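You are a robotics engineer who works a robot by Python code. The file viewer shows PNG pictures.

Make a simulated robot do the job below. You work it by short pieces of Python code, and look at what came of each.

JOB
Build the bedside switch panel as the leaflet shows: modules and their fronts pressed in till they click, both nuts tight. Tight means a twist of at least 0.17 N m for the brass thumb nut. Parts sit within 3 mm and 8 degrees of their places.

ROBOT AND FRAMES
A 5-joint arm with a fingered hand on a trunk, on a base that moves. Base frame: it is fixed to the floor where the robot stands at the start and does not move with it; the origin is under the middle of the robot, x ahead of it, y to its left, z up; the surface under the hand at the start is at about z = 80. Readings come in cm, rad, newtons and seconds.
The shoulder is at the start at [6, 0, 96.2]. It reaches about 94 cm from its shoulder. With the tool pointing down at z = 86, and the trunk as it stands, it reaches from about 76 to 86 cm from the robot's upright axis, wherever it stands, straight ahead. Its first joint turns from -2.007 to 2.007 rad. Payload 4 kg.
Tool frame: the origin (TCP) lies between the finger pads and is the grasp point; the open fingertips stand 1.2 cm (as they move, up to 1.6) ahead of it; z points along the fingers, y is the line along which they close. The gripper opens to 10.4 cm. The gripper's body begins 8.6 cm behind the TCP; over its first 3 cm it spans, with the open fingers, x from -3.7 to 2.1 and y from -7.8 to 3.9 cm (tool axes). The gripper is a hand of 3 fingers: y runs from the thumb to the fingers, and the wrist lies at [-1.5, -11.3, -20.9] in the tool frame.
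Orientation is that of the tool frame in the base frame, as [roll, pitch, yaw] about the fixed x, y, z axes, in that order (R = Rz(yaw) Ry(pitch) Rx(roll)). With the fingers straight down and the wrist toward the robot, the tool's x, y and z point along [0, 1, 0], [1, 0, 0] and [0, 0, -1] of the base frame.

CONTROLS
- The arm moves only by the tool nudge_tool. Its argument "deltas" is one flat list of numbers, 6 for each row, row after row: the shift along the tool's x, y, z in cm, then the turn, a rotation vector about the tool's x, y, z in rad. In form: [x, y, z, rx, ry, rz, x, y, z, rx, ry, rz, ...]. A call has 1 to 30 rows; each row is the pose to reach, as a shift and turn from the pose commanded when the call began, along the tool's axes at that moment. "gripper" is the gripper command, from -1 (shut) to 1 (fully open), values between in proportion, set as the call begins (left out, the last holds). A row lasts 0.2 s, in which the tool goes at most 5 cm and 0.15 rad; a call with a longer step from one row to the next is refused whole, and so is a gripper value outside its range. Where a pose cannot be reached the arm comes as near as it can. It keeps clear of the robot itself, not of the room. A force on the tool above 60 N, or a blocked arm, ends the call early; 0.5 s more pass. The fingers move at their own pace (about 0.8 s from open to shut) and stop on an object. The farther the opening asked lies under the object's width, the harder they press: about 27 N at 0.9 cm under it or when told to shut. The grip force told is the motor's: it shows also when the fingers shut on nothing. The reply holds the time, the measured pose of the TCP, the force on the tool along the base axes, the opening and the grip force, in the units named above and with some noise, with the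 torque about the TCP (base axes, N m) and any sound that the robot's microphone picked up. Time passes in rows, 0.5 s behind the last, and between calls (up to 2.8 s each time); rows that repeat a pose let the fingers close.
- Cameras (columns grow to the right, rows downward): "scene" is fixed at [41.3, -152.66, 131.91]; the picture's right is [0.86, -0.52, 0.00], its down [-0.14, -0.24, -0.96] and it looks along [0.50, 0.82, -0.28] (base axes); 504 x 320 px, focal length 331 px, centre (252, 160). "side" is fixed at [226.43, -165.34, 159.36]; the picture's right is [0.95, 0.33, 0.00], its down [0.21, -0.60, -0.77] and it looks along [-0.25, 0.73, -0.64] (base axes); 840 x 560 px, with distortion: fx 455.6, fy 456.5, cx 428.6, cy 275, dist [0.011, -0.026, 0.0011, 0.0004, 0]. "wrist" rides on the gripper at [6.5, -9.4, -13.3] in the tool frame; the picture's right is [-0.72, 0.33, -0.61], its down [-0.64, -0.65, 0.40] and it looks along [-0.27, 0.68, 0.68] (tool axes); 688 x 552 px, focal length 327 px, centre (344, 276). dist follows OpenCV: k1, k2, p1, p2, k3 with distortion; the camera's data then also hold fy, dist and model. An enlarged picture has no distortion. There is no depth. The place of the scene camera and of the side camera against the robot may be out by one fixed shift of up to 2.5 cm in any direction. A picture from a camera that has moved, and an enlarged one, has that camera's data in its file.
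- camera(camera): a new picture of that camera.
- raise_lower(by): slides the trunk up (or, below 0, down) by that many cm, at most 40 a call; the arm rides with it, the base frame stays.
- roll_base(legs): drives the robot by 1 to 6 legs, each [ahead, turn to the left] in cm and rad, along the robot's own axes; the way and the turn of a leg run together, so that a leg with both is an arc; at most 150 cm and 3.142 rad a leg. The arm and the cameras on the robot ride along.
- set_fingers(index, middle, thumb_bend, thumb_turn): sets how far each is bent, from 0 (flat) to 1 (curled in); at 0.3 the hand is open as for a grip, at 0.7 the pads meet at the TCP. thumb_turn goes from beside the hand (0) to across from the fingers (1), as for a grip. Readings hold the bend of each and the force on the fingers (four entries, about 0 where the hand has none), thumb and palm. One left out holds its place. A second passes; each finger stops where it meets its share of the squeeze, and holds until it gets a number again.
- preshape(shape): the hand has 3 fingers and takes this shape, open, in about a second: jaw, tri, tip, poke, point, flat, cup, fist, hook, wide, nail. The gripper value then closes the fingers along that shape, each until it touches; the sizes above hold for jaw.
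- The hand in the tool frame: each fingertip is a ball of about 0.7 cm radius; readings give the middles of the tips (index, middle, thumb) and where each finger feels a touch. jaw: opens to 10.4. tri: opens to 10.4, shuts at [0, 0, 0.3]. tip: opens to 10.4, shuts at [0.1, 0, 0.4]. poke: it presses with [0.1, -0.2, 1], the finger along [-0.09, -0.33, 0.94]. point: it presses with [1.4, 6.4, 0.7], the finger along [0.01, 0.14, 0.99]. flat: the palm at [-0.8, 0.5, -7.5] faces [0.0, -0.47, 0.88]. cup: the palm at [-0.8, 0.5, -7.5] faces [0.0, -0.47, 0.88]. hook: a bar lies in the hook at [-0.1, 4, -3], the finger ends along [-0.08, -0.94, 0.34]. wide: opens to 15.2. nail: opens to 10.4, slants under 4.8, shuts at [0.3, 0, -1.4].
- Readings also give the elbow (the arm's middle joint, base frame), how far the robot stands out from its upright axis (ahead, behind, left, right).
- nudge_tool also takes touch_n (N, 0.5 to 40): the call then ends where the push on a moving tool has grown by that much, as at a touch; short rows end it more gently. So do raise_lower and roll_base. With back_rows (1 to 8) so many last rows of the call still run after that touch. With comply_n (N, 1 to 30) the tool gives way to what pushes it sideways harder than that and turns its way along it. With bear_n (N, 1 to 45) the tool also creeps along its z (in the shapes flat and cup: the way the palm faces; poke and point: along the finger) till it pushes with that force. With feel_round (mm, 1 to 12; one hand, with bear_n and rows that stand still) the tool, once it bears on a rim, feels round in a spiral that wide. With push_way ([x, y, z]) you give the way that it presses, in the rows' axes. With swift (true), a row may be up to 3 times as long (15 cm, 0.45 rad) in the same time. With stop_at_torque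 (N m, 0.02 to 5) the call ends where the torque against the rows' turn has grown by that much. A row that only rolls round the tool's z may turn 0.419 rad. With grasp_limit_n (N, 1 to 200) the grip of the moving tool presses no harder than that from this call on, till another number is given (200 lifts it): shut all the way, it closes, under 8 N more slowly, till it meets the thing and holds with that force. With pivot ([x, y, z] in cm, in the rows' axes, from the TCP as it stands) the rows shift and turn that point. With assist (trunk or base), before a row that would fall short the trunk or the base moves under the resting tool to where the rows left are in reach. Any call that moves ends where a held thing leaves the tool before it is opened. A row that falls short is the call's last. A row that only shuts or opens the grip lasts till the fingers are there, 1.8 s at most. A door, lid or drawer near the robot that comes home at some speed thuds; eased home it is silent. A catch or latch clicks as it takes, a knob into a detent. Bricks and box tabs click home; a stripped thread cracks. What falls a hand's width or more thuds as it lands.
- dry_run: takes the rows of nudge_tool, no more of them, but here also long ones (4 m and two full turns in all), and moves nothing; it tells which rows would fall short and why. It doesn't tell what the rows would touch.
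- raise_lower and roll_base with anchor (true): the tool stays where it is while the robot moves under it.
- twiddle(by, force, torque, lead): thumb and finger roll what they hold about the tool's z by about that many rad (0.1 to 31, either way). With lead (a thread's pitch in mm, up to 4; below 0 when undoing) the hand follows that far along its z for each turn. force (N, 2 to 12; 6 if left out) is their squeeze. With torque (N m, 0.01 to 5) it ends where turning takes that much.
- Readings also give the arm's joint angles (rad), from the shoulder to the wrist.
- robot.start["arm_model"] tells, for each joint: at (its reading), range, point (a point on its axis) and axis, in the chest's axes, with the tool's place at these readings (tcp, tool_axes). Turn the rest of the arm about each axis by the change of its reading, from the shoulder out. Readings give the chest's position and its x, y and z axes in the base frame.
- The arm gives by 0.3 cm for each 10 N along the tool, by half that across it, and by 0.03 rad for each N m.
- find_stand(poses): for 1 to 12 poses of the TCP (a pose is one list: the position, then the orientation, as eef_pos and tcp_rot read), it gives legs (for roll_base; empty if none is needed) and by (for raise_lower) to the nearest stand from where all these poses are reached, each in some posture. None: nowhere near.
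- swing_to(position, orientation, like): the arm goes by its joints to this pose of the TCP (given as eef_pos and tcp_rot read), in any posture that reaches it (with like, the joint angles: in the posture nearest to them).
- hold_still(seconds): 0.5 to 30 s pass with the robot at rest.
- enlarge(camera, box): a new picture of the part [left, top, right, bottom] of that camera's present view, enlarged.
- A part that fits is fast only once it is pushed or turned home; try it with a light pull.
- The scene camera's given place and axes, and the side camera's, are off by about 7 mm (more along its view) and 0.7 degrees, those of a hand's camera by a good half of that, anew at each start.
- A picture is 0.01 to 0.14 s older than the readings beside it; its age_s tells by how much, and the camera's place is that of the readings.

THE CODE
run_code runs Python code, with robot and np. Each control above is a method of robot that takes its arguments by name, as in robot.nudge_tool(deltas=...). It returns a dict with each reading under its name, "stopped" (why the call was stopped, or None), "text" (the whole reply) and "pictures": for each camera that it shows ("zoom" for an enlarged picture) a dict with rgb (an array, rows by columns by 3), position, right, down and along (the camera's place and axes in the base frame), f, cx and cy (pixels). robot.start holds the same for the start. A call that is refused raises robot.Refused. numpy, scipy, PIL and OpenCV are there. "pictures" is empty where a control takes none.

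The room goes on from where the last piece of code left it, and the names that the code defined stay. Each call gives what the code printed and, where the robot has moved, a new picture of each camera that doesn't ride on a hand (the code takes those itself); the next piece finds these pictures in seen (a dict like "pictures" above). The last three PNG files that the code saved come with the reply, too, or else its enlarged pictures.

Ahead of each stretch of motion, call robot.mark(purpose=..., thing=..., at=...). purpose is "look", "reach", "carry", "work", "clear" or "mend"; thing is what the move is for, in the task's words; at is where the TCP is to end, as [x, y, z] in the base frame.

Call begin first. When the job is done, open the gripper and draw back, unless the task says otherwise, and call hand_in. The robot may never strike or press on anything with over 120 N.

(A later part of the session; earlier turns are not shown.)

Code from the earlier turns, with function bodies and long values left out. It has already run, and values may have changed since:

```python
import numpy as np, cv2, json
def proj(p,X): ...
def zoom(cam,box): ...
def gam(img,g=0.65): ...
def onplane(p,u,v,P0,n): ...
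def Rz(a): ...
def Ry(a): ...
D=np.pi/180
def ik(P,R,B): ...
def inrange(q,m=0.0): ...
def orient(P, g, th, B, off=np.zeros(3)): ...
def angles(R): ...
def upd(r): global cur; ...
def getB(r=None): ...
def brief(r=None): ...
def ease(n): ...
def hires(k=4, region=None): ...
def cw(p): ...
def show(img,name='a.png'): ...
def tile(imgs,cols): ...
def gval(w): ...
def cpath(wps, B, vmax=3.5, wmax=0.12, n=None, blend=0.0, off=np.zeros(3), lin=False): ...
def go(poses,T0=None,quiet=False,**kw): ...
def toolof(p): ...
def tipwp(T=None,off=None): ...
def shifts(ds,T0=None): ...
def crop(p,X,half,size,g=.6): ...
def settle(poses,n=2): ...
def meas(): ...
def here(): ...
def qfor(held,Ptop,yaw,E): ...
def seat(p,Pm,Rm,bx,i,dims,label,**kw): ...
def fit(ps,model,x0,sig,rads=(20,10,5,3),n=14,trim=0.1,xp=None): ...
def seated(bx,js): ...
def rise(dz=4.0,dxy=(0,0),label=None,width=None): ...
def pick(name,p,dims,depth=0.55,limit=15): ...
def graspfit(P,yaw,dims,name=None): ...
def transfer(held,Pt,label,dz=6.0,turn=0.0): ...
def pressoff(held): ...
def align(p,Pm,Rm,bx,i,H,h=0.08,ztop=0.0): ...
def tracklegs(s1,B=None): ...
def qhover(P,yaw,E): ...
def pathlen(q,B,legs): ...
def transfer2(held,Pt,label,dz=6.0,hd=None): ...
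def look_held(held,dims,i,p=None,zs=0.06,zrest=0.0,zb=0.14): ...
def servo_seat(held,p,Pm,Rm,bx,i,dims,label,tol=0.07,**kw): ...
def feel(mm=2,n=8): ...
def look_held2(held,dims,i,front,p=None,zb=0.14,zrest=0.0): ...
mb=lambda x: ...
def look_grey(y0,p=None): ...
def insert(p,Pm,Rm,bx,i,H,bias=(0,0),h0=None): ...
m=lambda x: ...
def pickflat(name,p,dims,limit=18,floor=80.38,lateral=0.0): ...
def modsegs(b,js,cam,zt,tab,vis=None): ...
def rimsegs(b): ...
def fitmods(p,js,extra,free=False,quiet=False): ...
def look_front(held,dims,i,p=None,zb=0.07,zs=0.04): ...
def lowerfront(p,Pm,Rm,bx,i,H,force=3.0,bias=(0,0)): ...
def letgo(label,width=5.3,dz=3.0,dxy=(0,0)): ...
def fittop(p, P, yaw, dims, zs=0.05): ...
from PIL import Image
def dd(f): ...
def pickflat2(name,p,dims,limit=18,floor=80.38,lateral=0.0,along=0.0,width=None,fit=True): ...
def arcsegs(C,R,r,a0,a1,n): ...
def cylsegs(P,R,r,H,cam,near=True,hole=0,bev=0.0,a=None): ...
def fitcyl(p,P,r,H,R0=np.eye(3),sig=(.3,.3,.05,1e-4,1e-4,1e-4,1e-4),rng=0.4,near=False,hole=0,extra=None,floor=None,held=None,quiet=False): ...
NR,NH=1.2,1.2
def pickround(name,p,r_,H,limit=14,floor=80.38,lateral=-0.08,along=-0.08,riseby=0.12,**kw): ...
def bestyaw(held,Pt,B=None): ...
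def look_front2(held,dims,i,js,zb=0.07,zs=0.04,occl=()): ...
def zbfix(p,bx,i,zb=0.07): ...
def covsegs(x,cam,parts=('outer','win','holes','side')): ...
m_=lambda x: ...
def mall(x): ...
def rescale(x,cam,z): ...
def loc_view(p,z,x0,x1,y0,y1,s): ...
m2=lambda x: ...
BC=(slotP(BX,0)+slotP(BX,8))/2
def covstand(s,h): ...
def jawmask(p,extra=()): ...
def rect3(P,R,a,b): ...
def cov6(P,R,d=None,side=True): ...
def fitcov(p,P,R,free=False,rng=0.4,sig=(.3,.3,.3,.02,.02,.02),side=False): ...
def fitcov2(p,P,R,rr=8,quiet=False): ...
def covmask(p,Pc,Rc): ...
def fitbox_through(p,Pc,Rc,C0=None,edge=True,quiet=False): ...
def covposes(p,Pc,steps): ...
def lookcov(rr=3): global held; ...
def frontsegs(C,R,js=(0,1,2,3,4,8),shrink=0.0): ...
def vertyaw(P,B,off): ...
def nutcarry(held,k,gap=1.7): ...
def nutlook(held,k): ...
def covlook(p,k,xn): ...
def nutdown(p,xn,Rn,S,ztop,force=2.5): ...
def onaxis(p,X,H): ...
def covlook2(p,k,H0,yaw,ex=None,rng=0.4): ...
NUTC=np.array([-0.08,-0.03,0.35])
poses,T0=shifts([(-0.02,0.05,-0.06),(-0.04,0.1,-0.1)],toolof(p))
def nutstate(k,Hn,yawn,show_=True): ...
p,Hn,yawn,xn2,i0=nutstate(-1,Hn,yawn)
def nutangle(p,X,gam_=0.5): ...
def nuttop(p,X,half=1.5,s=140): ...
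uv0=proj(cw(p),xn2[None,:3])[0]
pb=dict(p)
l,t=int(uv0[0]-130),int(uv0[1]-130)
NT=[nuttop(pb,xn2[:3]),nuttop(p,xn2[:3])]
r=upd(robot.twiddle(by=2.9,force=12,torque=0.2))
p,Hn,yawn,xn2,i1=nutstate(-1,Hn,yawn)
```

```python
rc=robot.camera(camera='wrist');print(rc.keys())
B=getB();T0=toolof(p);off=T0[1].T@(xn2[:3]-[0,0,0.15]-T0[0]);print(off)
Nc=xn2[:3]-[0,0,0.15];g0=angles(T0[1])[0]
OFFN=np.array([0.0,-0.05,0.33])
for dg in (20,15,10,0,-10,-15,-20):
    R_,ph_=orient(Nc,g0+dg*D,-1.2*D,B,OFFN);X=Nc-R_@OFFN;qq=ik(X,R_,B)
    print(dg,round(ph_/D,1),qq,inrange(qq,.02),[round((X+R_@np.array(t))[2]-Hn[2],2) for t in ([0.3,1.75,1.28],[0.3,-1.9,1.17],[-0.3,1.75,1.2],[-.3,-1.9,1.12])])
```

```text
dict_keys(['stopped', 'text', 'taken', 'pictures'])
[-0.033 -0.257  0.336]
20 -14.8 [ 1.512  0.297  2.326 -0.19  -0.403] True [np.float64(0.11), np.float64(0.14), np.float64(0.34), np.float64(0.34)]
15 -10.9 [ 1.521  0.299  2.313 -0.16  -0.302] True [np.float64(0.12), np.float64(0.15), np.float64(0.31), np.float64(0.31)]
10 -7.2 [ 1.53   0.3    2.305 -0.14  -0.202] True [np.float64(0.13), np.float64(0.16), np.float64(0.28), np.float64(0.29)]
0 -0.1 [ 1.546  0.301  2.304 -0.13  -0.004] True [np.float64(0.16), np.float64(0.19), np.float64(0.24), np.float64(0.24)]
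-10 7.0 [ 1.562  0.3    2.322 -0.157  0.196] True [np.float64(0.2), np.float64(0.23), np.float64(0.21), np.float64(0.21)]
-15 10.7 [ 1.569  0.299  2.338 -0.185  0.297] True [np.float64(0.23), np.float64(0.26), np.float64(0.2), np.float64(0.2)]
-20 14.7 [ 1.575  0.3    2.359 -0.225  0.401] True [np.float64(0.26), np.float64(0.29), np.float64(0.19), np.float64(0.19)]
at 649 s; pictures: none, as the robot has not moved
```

```python
def twistposes(T0,Nc,dgs,off1=None,dz=0.0):
    B=getB();g,th,ph=angles(T0[1]);off=T0[1].T@(Nc-T0[0]);_,ph0=orient(Nc,g,th,B,off);o=[];n=len(dgs)
    for i,dg in enumerate(dgs):
        k=min(1,(i+1)/min(n,3));of=off if off1 is None else off+(np.array(off1)-off)*k
        R_,_=orient(Nc,g+dg*D,th,B,of);R_=R_@Ry(ph-ph0);o.append((Nc+[0,0,dz*k]-R_@of,R_))
    return o
T0=toolof(p)
r=go(twistposes(T0,Nc,[2,6,10,12],off1=[-0.02,-0.08,0.31]),T0,touch_n=5)
r=upd(robot.nudge_tool(deltas=[0,0,0,0,0,0]*3,gripper=-1,grasp_limit_n=27));brief(r);print(r['fingertips'],r['finger forces'])
M0=r['moment'];T0=meas();Nc1=T0[0]+T0[1]@np.array([-0.02,-0.08,0.31])
ps=twistposes(T0,Nc1,list(np.arange(-2,-24.1,-2.0)))
r=go(ps,T0,stop_at_torque=0.26);print(r['fingertips'],r['finger forces'],r.get('heard'))
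p,Hn,yawn,xn2,i1=nutstate(-1,Hn,yawn)
NT.append(nuttop(p,xn2[:3]));show(tile(NT[-2:],2))
```

```text
t 650.7 P [ 45.74 -39.97  86.16] ang [-13.443  -1.563  -8.712] F [0.0, -0.4, -0.3] M [0.0, 0.02, -0.01] w 2.9 gf 0.1 stop None {"joints allow a turn about the tool's z of": [0.0, 0.0], 'stops so far': 2}
t 652.2 P [ 45.75 -39.93  86.16] ang [-13.557  -1.563  -8.712] F [-0.9, -1.2, 0.6] M [0.04, -0.04, 0.03] w 1.73 gf 27.1 stop None {'mean force': [0.13, -0.37, 0.08], 'touch': [[-0.06, 1.21, 0.39], None, [0.01, -1.18, 0.14]], "joints allow a turn about the tool's z of": [0.0, 0.0], 'stops so far': 2}
[[0.07, 1.64, 0.46], [-0.91, -0.31, -5.47], [-0.14, -1.53, 0.16]] [24.1, 0.0, 0.0, 0.0, 25.0, 0.0]
t 654.3 P [ 45.93 -39.94  86.14] ang [-27.524  -1.466   1.318] F [1.5, 2.1, 1.6] M [-0.05, 0.04, -0.05] w 0.13 gf 0.1 stop stopped in row 9: the held thing left the tool; the commanded pose is now the measured one {'touch': [None, None, [-0.49, -0.8, 0.07]], "joints allow a turn about the tool's z of": [0.0, 0.0], 'stops so far': 2, 'stopped in row 9': 'the held thing left the tool; the commanded pose is now the measured one'}
[[0.06, 0.78, 0.37], [-0.81, -0.35, -4.91], [0.18, -0.64, 0.27]] [0.1, 0.0, 0.1, 0.0, 2.3, 0.0] None
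hole [ 45.339 -40.216  84.964] yaw -4.4833557215255855 [1.093 0.219] 0.26 61 47 0.25
cyl [ 45.221 -39.947  86.163  -0.      0.      1.2     1.2  ] 0.47 35 23 0.95
nut top in tool [-0.257 -0.649 -0.161] on axis [0.016 0.008 0.857]
at 654 s; pictures: scene, side, a.png
```

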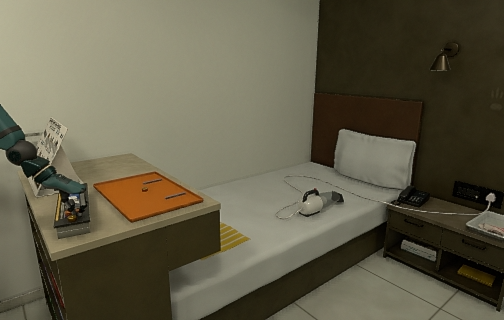

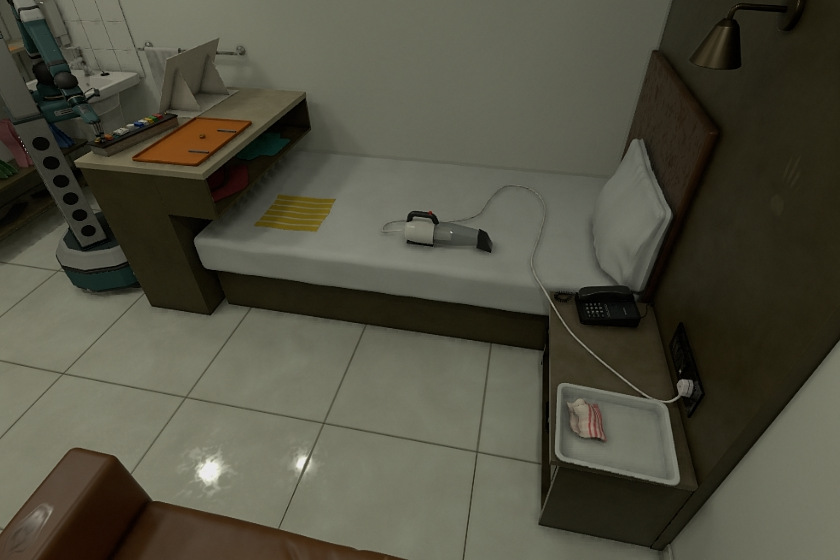

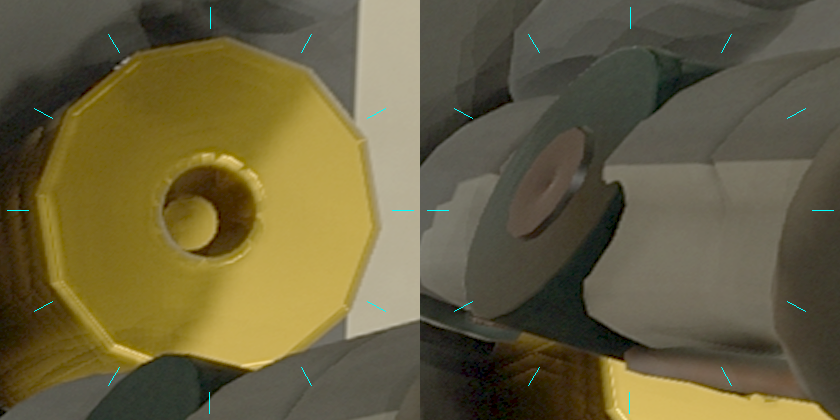

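```python
PM=hires(4)
Image.fromarray(cv2.resize(gam(PM['rgb'],.6),None,fx=.4,fy=.4,interpolation=cv2.INTER_AREA)).save('c0.png')
zs=zoom('side',[75,85,215,180]);Image.fromarray(gam(zs['rgb'],.6)).save('c1.png')
zs=zoom('scene',[40,185,110,240]);Image.fromarray(gam(zs['rgb'],.6)).save('c2.png')
```

```text
at 654 s; pictures: c0.png, c1.png, c2.png
```

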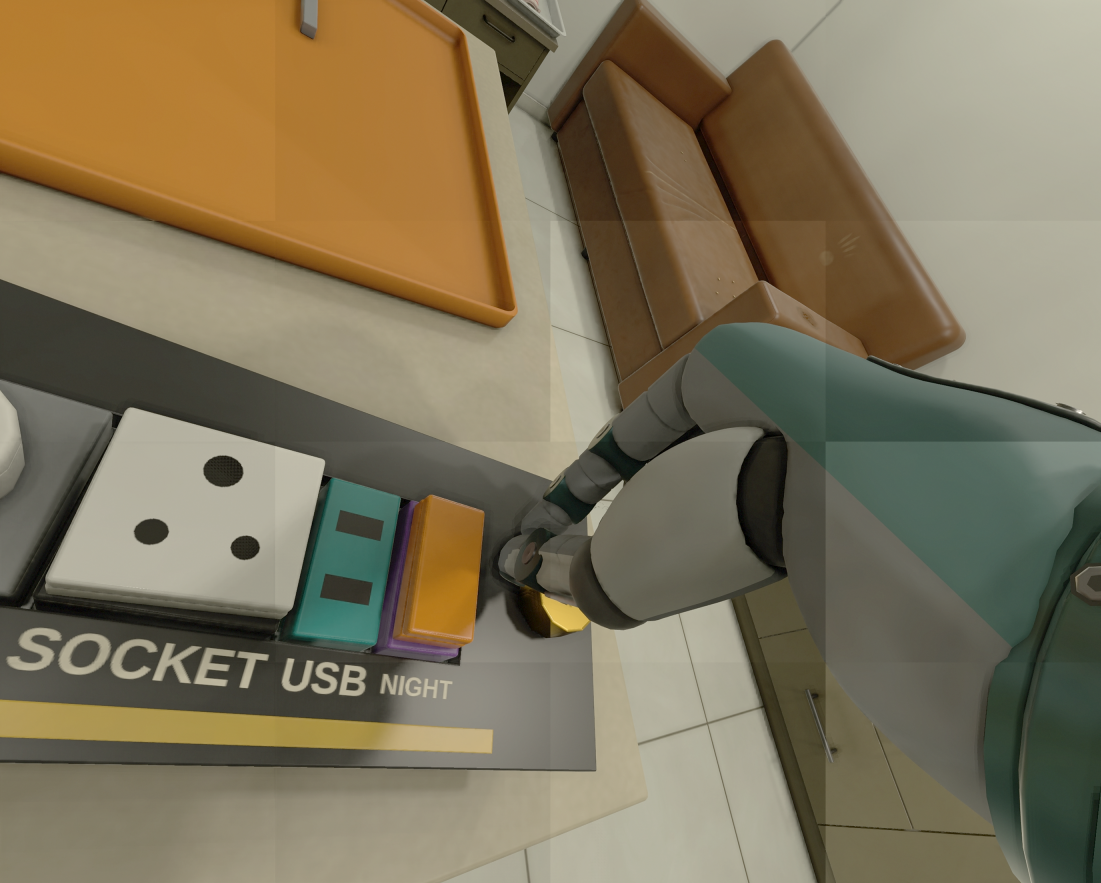

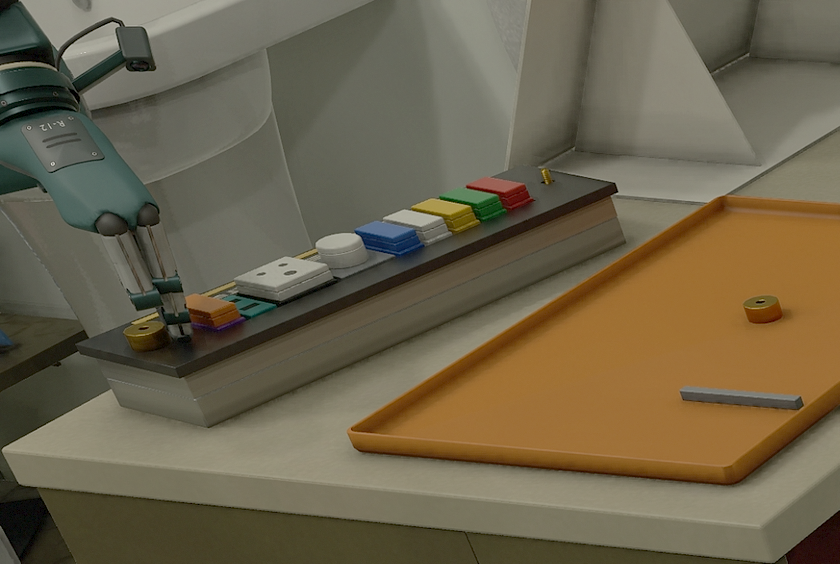

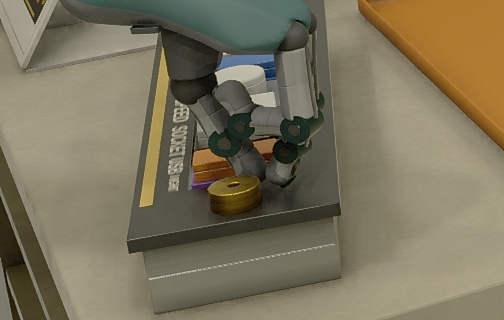

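```python
q=cw(PM);k_=2.5
cs=[onplane(q,u_*k_,v_*k_,[0,0,84.76],[0,0,1]) for u_,v_ in((596,770),(0,761),(548,478),(0,280))]
d1=cs[1]-cs[0];d2=cs[3]-cs[2];yaw=np.arctan2((d1+d2)[1],(d1+d2)[0])-np.pi/2
Hn=cs[0]+Rz(yaw)@[5,1.985,0];print(yaw/D,Hn)
Hn,yawn,sc_=covlook2(PM,-1,Hn,yaw)
print('centre moved',Hn+Rz(yawn)@[0,17,0]-BC)
B=getB();Nn=np.array([Hn[0]+0.04,Hn[1]+0.02,85.96]);g=vertyaw(Nn,B,NUTC)
T0=toolof(PM);w=tipwp(T0,NUTC);away=T0[1]@[0.2,0.1,0]
wps=[w,(w[0]+away+[0,0,0.3],w[1],w[2]),(w[0]+away+[0,0,2.3],w[1],w[2]),(Nn+[0,0,2.2],g,-1.0*D)]
poses=settle(cpath(wps,B,vmax=1.6,blend=0.7,off=NUTC),1)
robot.mark(purpose='mend',thing='brass thumb nut',at=list(poses[-1][0]-[0,0,2.3]))
r=go(poses,T0,grasp_limit_n=200)
r=upd(robot.preshape(shape='tri'));print(r['fingertips'],r['width'])
p,Hn,yawn,xn2,i1=nutstate(-1,Hn,yawn)
NT.append(nuttop(p,xn2[:3]));show(tile([NT[-3],NT[-1]],2))
```

```text
-4.36343239200417 [ 44.333 -41.055  84.76 ]
hole [ 44.286 -41.122  84.697] yaw -4.609290173352186 [0.104 0.738] 0.93 163 140 0.49
centre moved [-0.888 -0.889  0.825]
t 655.8 P [ 44.22 -41.11  88.79] ang [-27.431  -1.008  -0.115] F [0.3, -0.3, -0.4] M [0.01, 0.02, 0.01] w 0.02 gf 26.4 stop None {"joints allow a turn about the tool's z of": [0.0, 0.0], 'stops so far': 2}
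[[0.76, 5.35, 0.37], [-0.89, 5.0, 0.52], [0.01, -5.63, 0.29]] 9.39
hole [ 44.275 -41.224  84.786] yaw -4.785493088887387 [-0.221  0.536] 0.91 159 139 0.39
cyl [ 44.325 -41.195  86.003  -0.     -0.      1.2     1.2  ] 0.97 168 135 0.75
nut top in tool [-0.014  0.05   2.707] on axis [0.051 0.028 1.215]
at 657 s; pictures: scene, side, a.png
```

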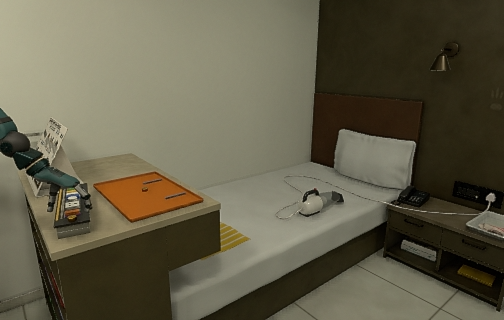

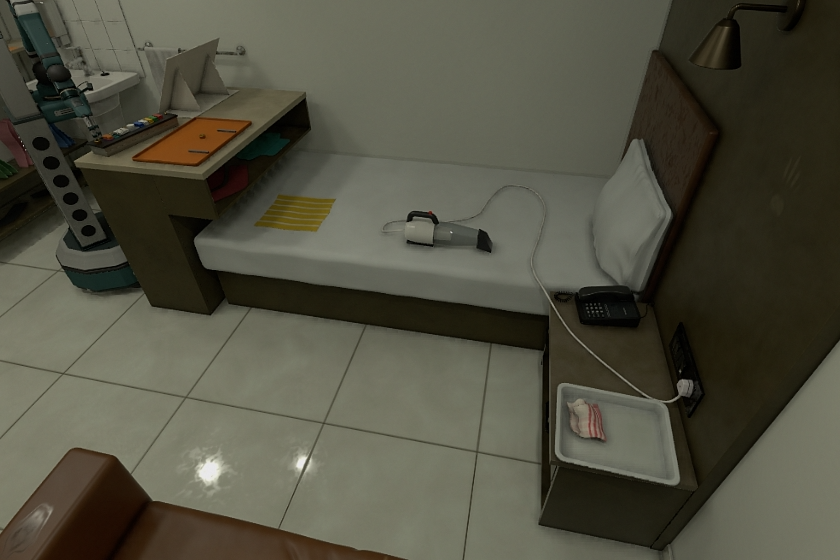

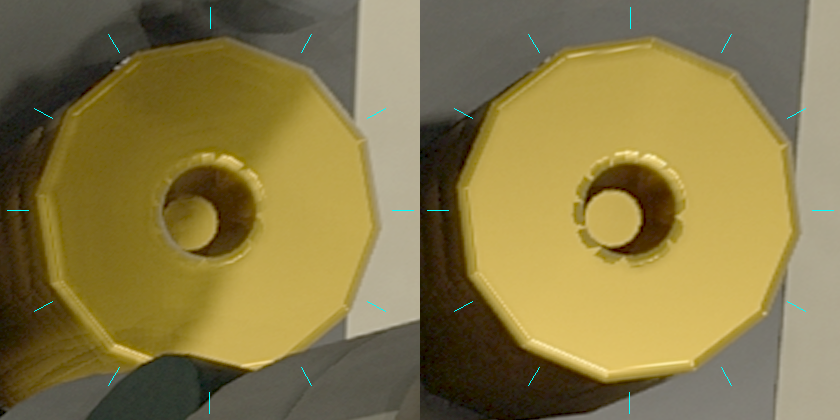

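```python
T0=toolof(p);Nc=xn2[:3]-[0,0,0.15]
ps=twistposes(T0,Nc,[2,5,8,9,9,9],off1=[-0.06,-0.05,2.0])
r=go(ps,T0,gripper=gval(3.0),touch_n=4);print(r['fingertips'],r['width'])
pz=hires(4,[200,200,520,520])
Image.fromarray(crop(pz,Nc+[0,0,1],330,600,.55)).save('c0.png')
zs=zoom('scene',[40,185,100,235]);Image.fromarray(gam(zs['rgb'],.6)).save('c2.png')
```

```text
t 658.6 P [ 44.34 -40.81  87.76] ang [-18.181  -0.774  -6.246] F [0.3, -0.8, -0.1] M [0.02, -0.01, -0.02] w 2.96 gf 0.1 stop None {'mean force': [0.02, 0.36, 0.03], "joints allow a turn about the tool's z of": [0.0, 0.0], 'stops so far': 2}
[[0.8, 2.24, 0.39], [-0.94, 2.17, 0.39], [-0.06, -2.36, 0.31]] 2.96
at 659 s; pictures: scene, side, c0.png, c2.png
```

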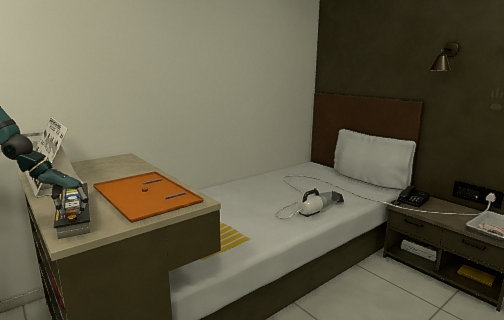

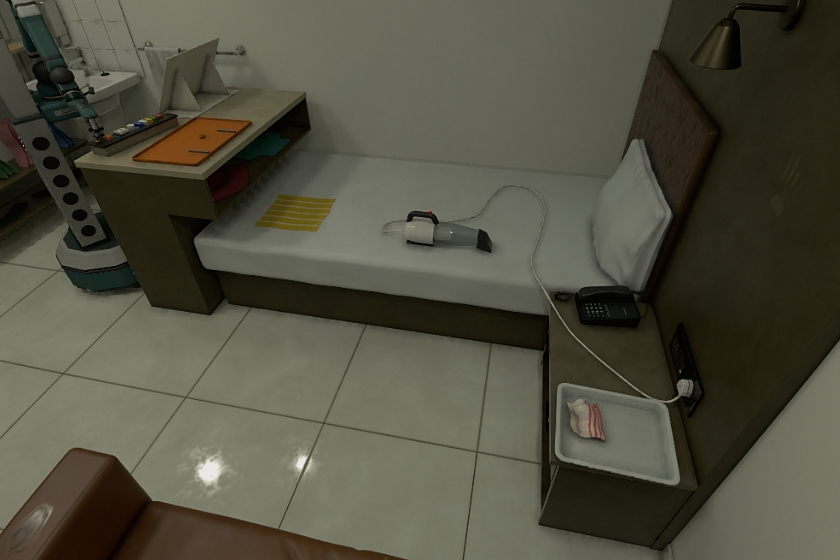

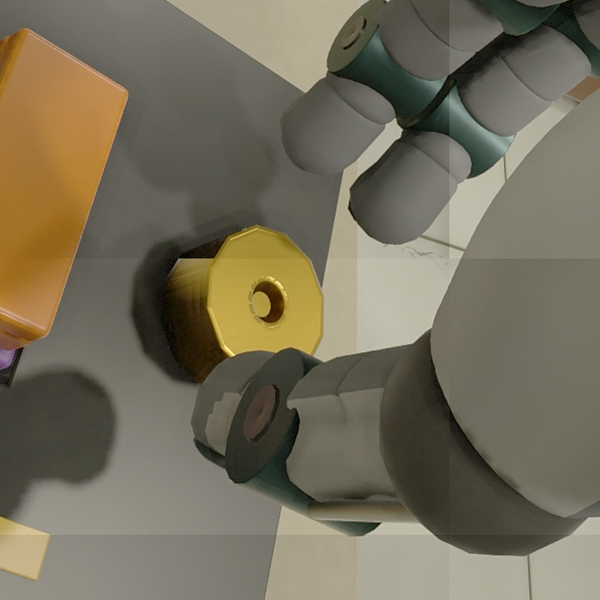

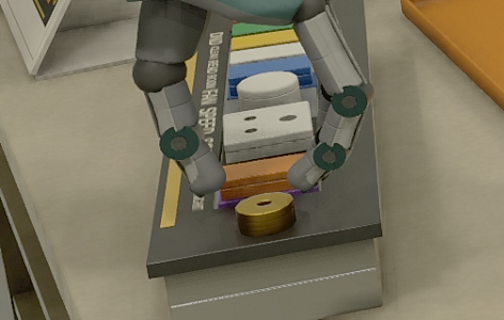

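```python
p,Hn,yawn,xn2,i1=nutstate(-1,Hn,yawn)
T0=toolof(p);Nc=xn2[:3]-[0,0,0.15];want=Nc-T0[1]@np.array([-0.07,0.07,0.3]);d=want-T0[0];print(d)
poses,T0=shifts([(d[0]*k,d[1]*k,d[2]+z) for k,z in ((0.6,1.3),(1,0.8),(1,0.45),(1,0.28),(1,0.14),(1,0),(1,-0.14),(1,-0.28),(1,-0.42))],T0)
r=go(poses,T0,touch_n=2.5);print('touch z',meas()[0][2]);assert r['stopped']
r=upd(robot.nudge_tool(deltas=[0,0,-0.03,0,0,0]*3,gripper=-1,grasp_limit_n=22));brief(r);print(r['fingertips'],r['finger forces'])
p,Hn,yawn,xn2,i1=nutstate(-1,Hn,yawn)
Image.fromarray(crop(p,xn2[:3],260,500,.55)).save('c0.png')
zs=zoom('scene',[45,195,95,235]);Image.fromarray(gam(zs['rgb'],.6)).save('c2.png')
```

```text
hole [ 44.343 -41.173  84.732] yaw -4.671507174194578 [-0.425  0.104] 0.94 163 148 0.42
cyl [ 44.364 -41.153  85.95   -0.     -0.      1.2     1.2  ] 0.8 137 108 0.89
nut top in tool [-0.214 -0.032  1.829] on axis [0.025 0.015 1.21 ]
[-0.173 -0.265 -1.656]
t 660.8 P [ 44.25 -41.16  86.02] ang [-18.559  -0.945  -6.533] F [0.5, 0.2, 1.0] M [0.03, 0.0, 0.01] w 2.79 gf 0.1 stop stopped in row 9: the force on the tool changed by as much as was asked; the commanded pose now lies on the row's line, as far along as the tool got {'touch': [[1.24, 2.23, 1.24], None, None], "joints allow a turn about the tool's z of": [0.0, 0.0], 'stops so far': 2, 'stopped in row 9': "the force on the tool changed by as much as was asked; the commanded pose now lies on the row's line, as far along as the tool got"}
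touch z 86.07468460273132
t 661.9 P [ 44.22 -41.15  85.99] ang [-18.42   -0.66   -6.475] F [-1.4, -2.2, 0.6] M [-0.04, 0.02, 0.0] w 1.62 gf 18.5 stop None {'mean force': [-0.9, -0.88, 0.66], 'touch': [[0.84, 1.15, 0.47], [-0.7, 1.15, 0.38], [0.09, -1.12, 0.28]], "joints allow a turn about the tool's z of": [0.0, 0.0], 'stops so far': 2}
[[0.85, 1.57, 0.4], [-0.87, 1.54, 0.4], [-0.05, -1.42, 0.32]] [7.0, 6.1, 0.1, 0.1, 13.9, 0.0]
hole [ 44.23  -41.244  84.717] yaw -4.601788097301743 [0.08  0.222] 0.9 160 134 0.52
cyl [ 44.279 -41.252  85.922  -0.     -0.      1.2     1.2  ] 0.66 124 99 0.75
nut top in tool [0.03  0.017 0.062] on axis [0.032 0.02  1.238]
at 662 s; pictures: scene, side, c0.png, c2.png
```

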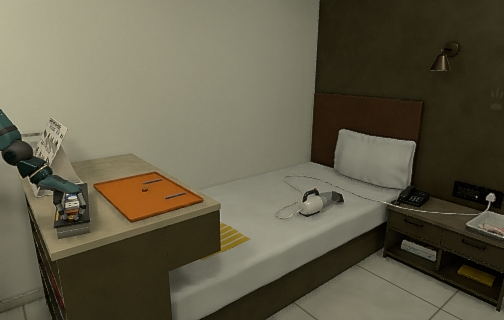

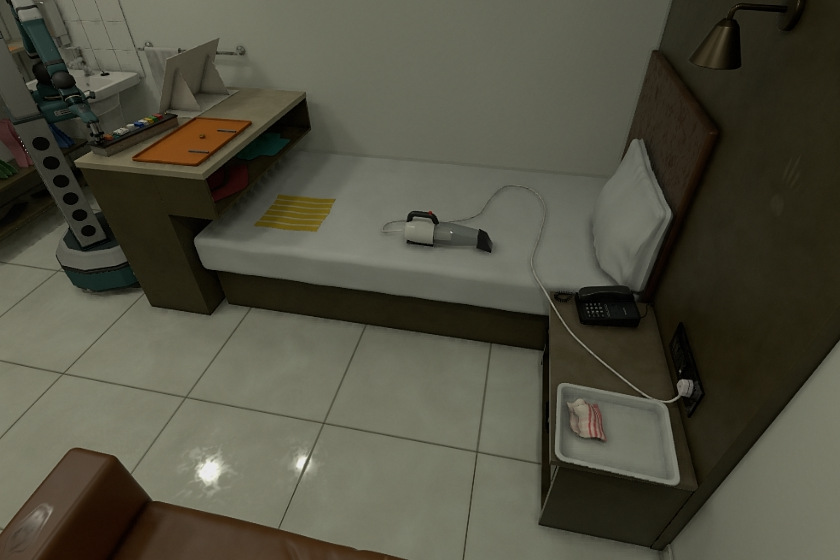

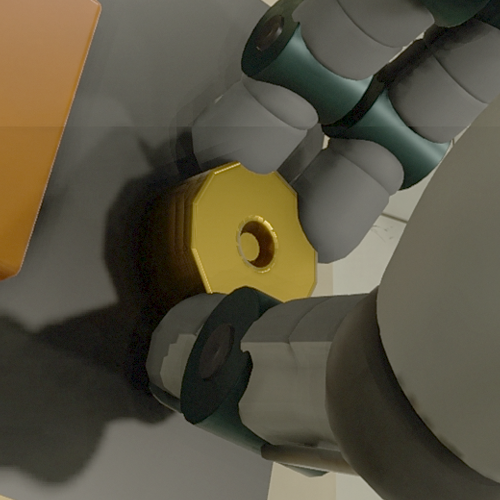

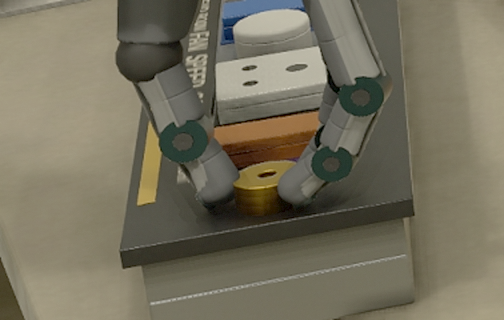

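```python
def twist(dgs,stop=0.24,dxy=(0,0),dz=0.0):
    T0=meas();Nc=T0[0]+T0[1]@np.array([0.0,0.03,0.3]);ps=twistposes(T0,Nc,dgs)
    n=len(ps);ps=[(X+np.array([dxy[0],dxy[1],dz])*(i+1)/n,R_) for i,(X,R_) in enumerate(ps)]
    r=go(ps+[ps[-1]],T0,stop_at_torque=stop,quiet=True)
    print('t',r['clock'],'ang',np.array(angles(meas()[1]))/D,'M',r['moment'],'F',r['contact_force'],'w',r['width'],'gf',r['grasp_force'],'ff',r['finger forces'],'\n tips',r['fingertips'],'touch',r.get('touch'),r.get('heard'),r['stopped'])
    return r
robot.mark(purpose='work',thing='brass thumb nut',at=list(meas()[0]))
NT.append(nuttop(p,xn2[:3]))
r=twist([-2,-4,-6,-8])
p,Hn,yawn,xn2,i1=nutstate(-1,Hn,yawn)
NT.append(nuttop(p,xn2[:3]));show(tile(NT[-2:],2))
```

```text
t 663.1 ang [-26.206  -1.135  -0.972] M [-0.03, 0.02, 0.13] F [-2.7, -4.5, 0.5] w 1.48 gf 22.2 ff [8.5, 12.0, 0.1, 0.0, 20.8, 0.1] 
 tips [[0.85, 1.48, 0.39], [-0.87, 1.54, 0.4], [-0.38, -1.51, 0.21]] touch [[0.65, 1.11, 0.4], [-0.77, 1.16, 0.36], [-0.22, -1.07, 0.3]] None None
hole [ 44.343 -41.185  84.683] yaw -4.401369077562369 [0.718 0.099] 0.9 155 122 0.47
cyl [ 44.36  -41.24   85.893  -0.     -0.      1.2     1.2  ] 0.64 127 86 0.93
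nut top in tool [-0.108  0.039  0.14 ] on axis [-0.011 -0.006  1.271]
at 663 s; pictures: scene, side, a.png
```

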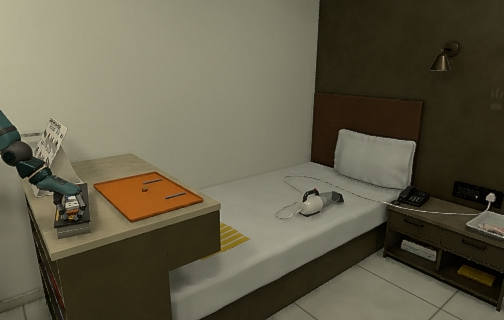

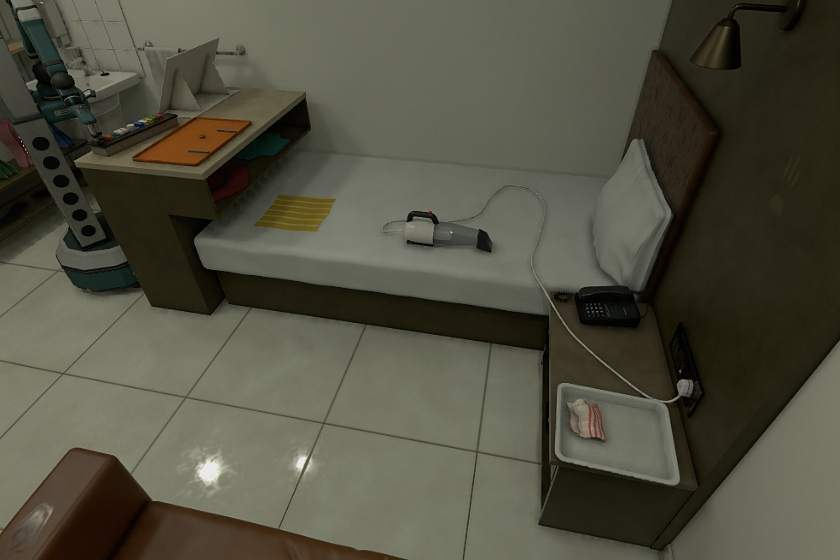

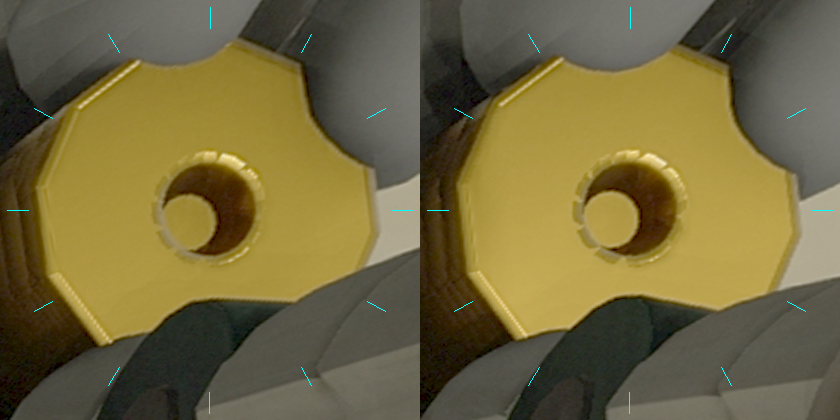

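```python
xt=meas()[1][:,0]
r=twist([-2,-4,-6],dxy=-0.05*xt[:2])
p,Hn,yawn,xn2,i1=nutstate(-1,Hn,yawn)
NT.append(nuttop(p,xn2[:3]));show(tile(NT[-2:],2))
```

```text
t 664.3 ang [-32.202  -0.93    3.189] M [-0.04, 0.01, 0.11] F [1.1, 2.1, -0.4] w 1.47 gf 22.1 ff [7.9, 12.0, 0.0, 0.0, 17.4, 0.0] 
 tips [[0.85, 1.48, 0.39], [-0.93, 1.6, 0.42], [0.08, -1.5, 0.33]] touch [[0.58, 1.12, 0.39], [-0.73, 1.14, 0.4], [-0.12, -1.01, 0.27]] None None
hole [ 44.272 -41.147  84.836] yaw -4.535019681212472 [0.01  0.585] 0.94 165 138 0.33
cyl [ 44.313 -41.147  86.046  -0.     -0.      1.2     1.2  ] 0.7 116 89 0.91
nut top in tool [-0.056  0.     0.07 ] on axis [0.032 0.016 1.232]
at 664 s; pictures: scene, side, a.png
```

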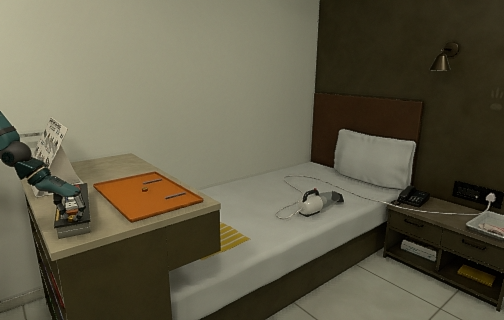

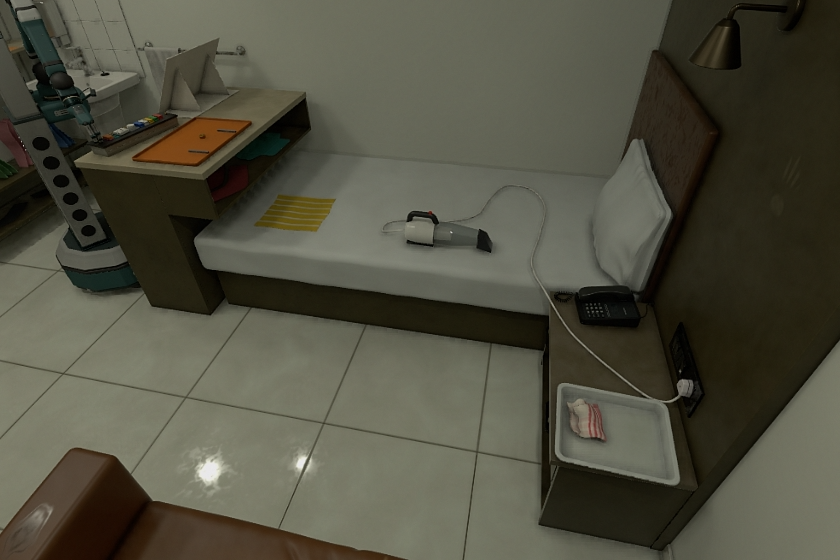

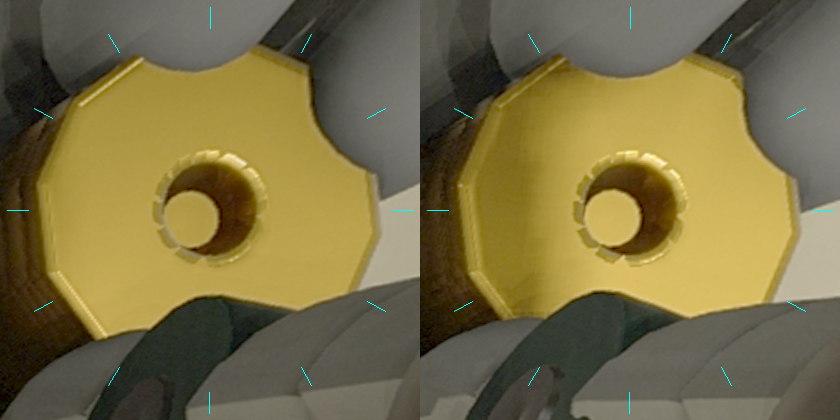

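```python
def twist(dgs,stop=0.24,dxy=(0,0),dz=0.0,**kw):
    T0=meas();Nc=T0[0]+T0[1]@np.array([0.0,0.08,0.3]);ps=twistposes(T0,Nc,dgs)
    n=len(ps);ps=[(X+np.array([dxy[0],dxy[1],dz])*(i+1)/n,R_) for i,(X,R_) in enumerate(ps)]
    r=go(ps,T0,stop_at_torque=stop,quiet=True,**kw);rep(r);return r
def rep(r):
    R=meas()[1]
    print('t',r['clock'],'ang',np.array(angles(R))/D,'M',r['moment'],'F',r['contact_force'],'Ftool',R.T@np.array(r['contact_force']),'w',r['width'],'gf',r['grasp_force'],'ff',r['finger forces'],'\n tips',r['fingertips'],'touch',r.get('touch'),r.get('heard'),r['stopped'])
r=twist([-2,-4,-6,-8],stop=0.16,dz=0.04,gripper=-1,grasp_limit_n=200)
r=upd(robot.hold_still(seconds=0.5));rep(r)
p,Hn,yawn,xn2,i1=nutstate(-1,Hn,yawn)
NT.append(nuttop(p,xn2[:3]));show(tile(NT[-2:],2))
```

```text
t 665.9 ang [-40.221  -0.926   8.972] M [-0.09, -0.02, 0.17] F [1.6, 2.9, -0.7] Ftool [ 3.1   -0.662  1.187] w 1.48 gf 27.0 ff [8.9, 17.6, 0.0, 0.0, 25.2, 0.0] 
 tips [[0.95, 1.35, 0.35], [-0.78, 1.65, 0.39], [0.08, -1.5, 0.33]] touch [[0.63, 1.07, 0.33], [-0.84, 1.11, 0.37], [0.18, -1.0, 0.3]] None None
t 666.4 ang [-40.289  -0.964   8.984] M [-0.06, 0.0, 0.15] F [1.2, 4.1, 0.2] Ftool [ 3.891 -1.732  0.383] w 1.48 gf 26.9 ff [8.8, 17.5, 0.0, 0.0, 25.4, 0.1] 
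 tips [[0.95, 1.35, 0.35], [-0.78, 1.65, 0.39], [0.08, -1.5, 0.33]] touch [[0.59, 0.91, 0.34], [-0.87, 1.19, 0.38], [0.12, -0.95, 0.26]] None None
hole [ 44.136 -41.226  84.894] yaw -4.978794880207082 [-0.097  0.487] 0.87 161 124 0.45
cyl [ 44.187 -41.236  86.1     0.      0.      1.2     1.2  ] 0.58 100 71 0.91
nut top in tool [-0.175 -0.03   0.087] on axis [0.038 0.018 1.246]
at 666 s; pictures: scene, side, a.png
```

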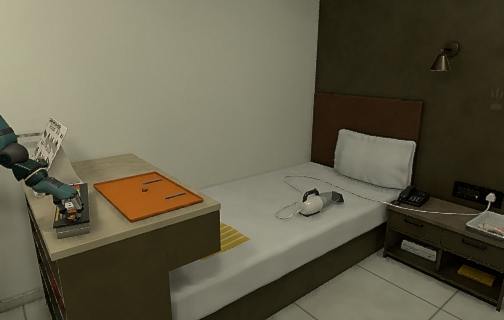

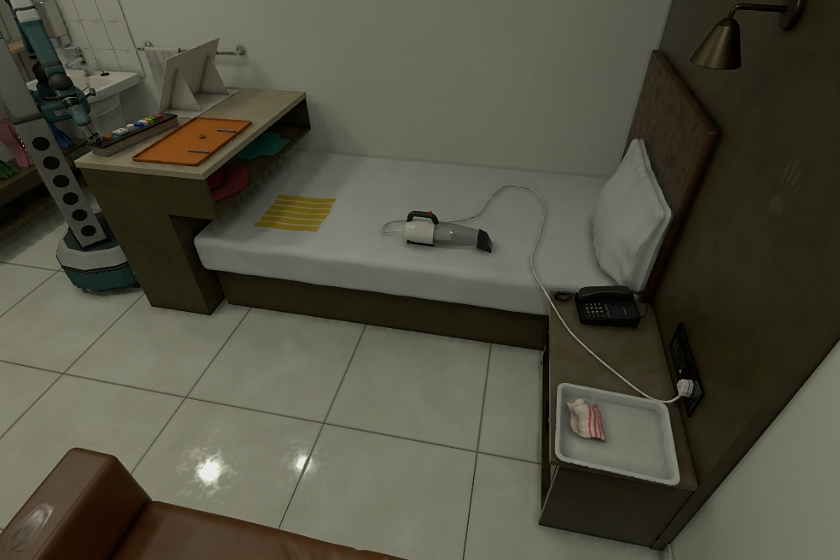

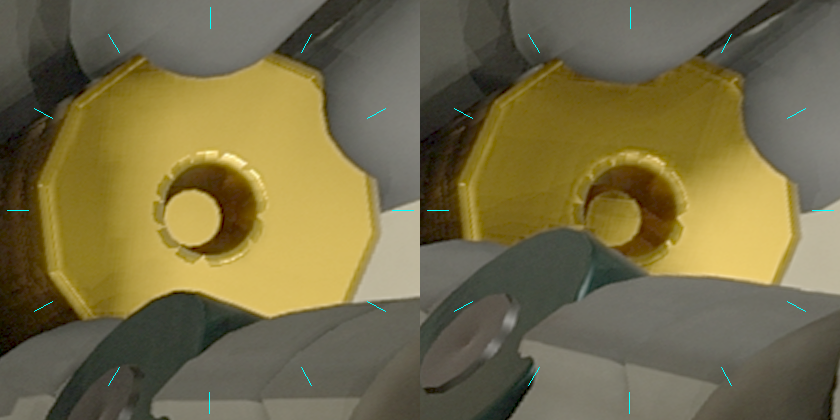

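```python
r=twist([-2,-4],stop=0.12,dz=-0.02)
r=upd(robot.hold_still(seconds=0.5));rep(r)
p,Hn,yawn,xn2,i1=nutstate(-1,Hn,yawn)
NT.append(nuttop(p,xn2[:3]));show(tile(NT[-2:],2))
zs=zoom('scene',[45,195,95,235]);Image.fromarray(gam(zs['rgb'],.6)).save('c2.png')
```

```text
t 667.2 ang [-44.085  -1.022  11.841] M [-0.13, -0.06, 0.19] F [2.5, 4.7, 0.3] Ftool [ 5.073 -1.469  0.73 ] w 1.49 gf 26.9 ff [7.4, 18.7, 0.0, 0.0, 25.8, 0.0] 
 tips [[0.89, 1.22, 0.28], [-0.78, 1.65, 0.39], [0.02, -1.52, 0.27]] touch [[0.6, 0.9, 0.26], [-0.84, 1.12, 0.46], [0.04, -1.0, 0.35]] None None
t 667.7 ang [-43.991  -1.038  11.852] M [-0.11, -0.08, 0.18] F [0.8, 4.6, -0.2] Ftool [ 3.751 -2.623  0.943] w 1.49 gf 27.3 ff [7.0, 18.5, 0.0, 0.0, 25.4, 0.1] 
 tips [[0.83, 1.2, 0.2], [-0.86, 1.58, 0.37], [0.02, -1.52, 0.27]] touch [[0.58, 0.79, 0.22], [-0.9, 1.25, 0.45], [0.01, -0.99, 0.29]] None None
hole [ 44.25  -41.374  84.719] yaw -4.947434386774326 [-0.142 -0.197] 0.89 160 125 0.36
cyl [ 44.332 -41.379  85.917   0.     -0.      1.2     1.2  ] 0.61 104 81 0.91
nut top in tool [-0.277  0.007  0.201] on axis [0.066 0.03  1.251]
at 668 s; pictures: scene, side, a.png, c2.png
```

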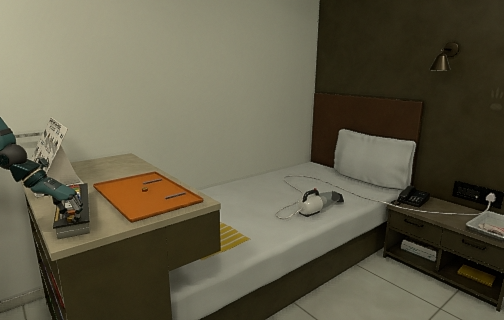

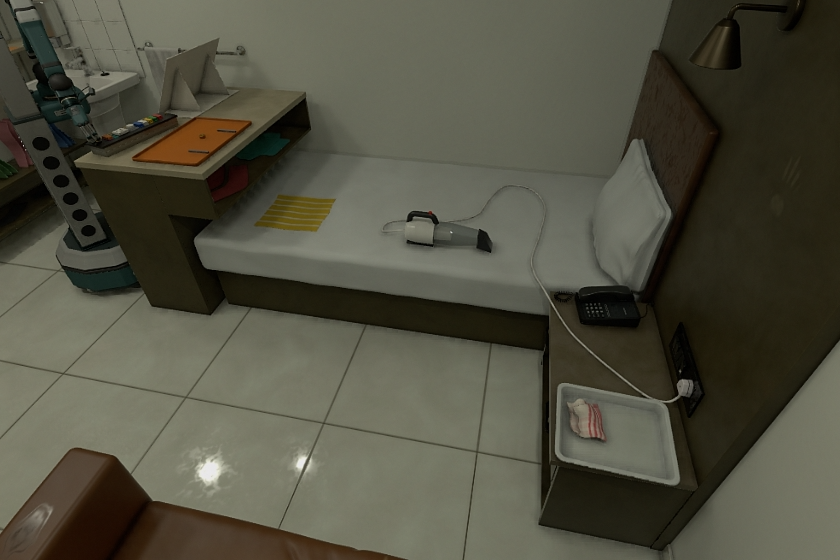

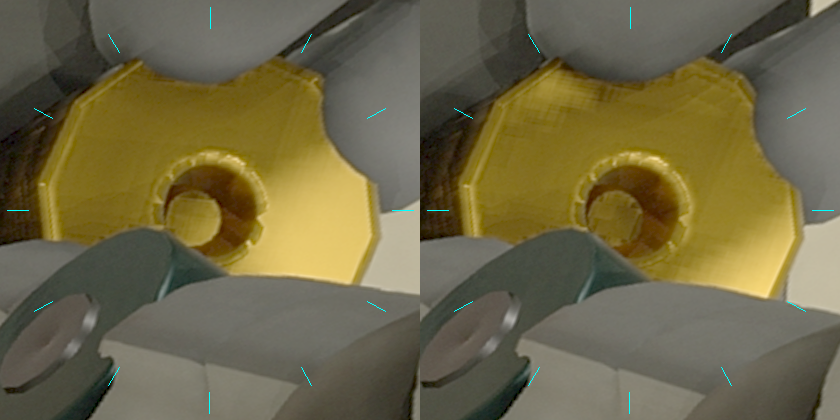

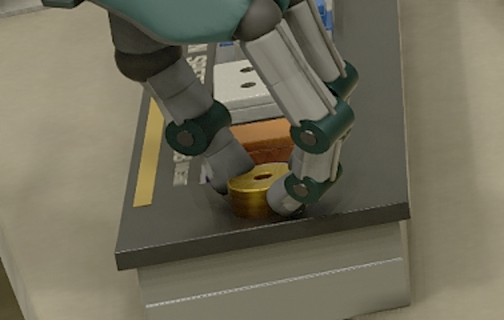

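```python
def chuck(p,xn2,dg=12.5,up0=0.35,opened=False):
    B=getB();Nc=xn2[:3]-[0,0,0.15];T0=toolof(p);g=angles(T0[1])[0];g0=vertyaw(Nc,B,np.array([-0.05,0.07,0.3]));tot=(g0+dg*D-g)/D
    n=max(3,int(np.ceil(abs(tot)*1.25*1.57/7.5)))
    ps=twistposes(T0,Nc,list(tot*ease(n)),off1=[-0.03,0.07,0.3+up0])
    if not opened: ps=twistposes(T0,Nc,[0,0])+ps
    last=ps[-1];ps+=[(last[0]-[0,0,z],last[1]) for z in np.arange(0.12,up0+0.55,0.12)]
    k=len(ps)-len(np.arange(0.12,up0+0.55,0.12))
    r=go(ps[:k],T0,gripper=gval(2.9),quiet=True)
    poses,T1=shifts([(0,0,-z) for z in np.arange(0.12,up0+0.6,0.12)],meas())
    r=go(poses,T1,touch_n=2.5,quiet=True);print('touch z',meas()[0][2],r.get('touch'),bool(r['stopped']));assert r['stopped']
    r=upd(robot.nudge_tool(deltas=[0,0,-0.07,0,0,0]*5,gripper=-1,grasp_limit_n=200));rep(r);return r
print(ease(4))
r=chuck(p,xn2)
p,Hn,yawn,xn2,i1=nutstate(-1,Hn,yawn)
NT.append(nuttop(p,xn2[:3]));show(tile(NT[-2:],2))
zs=zoom('scene',[45,195,95,235]);Image.fromarray(gam(zs['rgb'],.6)).save('c2.png')
```

```text
[0.146 0.5   0.854 1.   ]
touch z 86.21342335567168 [[1.29, 2.18, 1.25], None, None] True
t 674.3 ang [-15.907  -1.266  -8.697] M [0.0, -0.02, -0.02] F [0.7, -2.8, 0.2] Ftool [-2.498  1.445  0.212] w 1.62 gf 25.5 ff [10.7, 9.2, 0.1, 0.0, 17.2, 0.0] 
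 tips [[0.94, 1.75, 0.42], [-0.86, 1.75, 0.45], [-0.04, -1.4, 0.23]] touch [[0.87, 1.35, 0.39], [-0.56, 1.27, 0.3], [0.09, -0.87, 0.23]] None None
hole [ 44.13  -41.476  84.671] yaw -5.0010960443618275 [-0.107 -0.196] 0.89 154 144 0.36
cyl [ 44.161 -41.524  85.882  -0.     -0.      1.2     1.2  ] 0.66 126 95 0.98
nut top in tool [-0.091  0.27   0.292] on axis [-0.    -0.     1.264]
at 674 s; pictures: scene, side, a.png, c2.png
```

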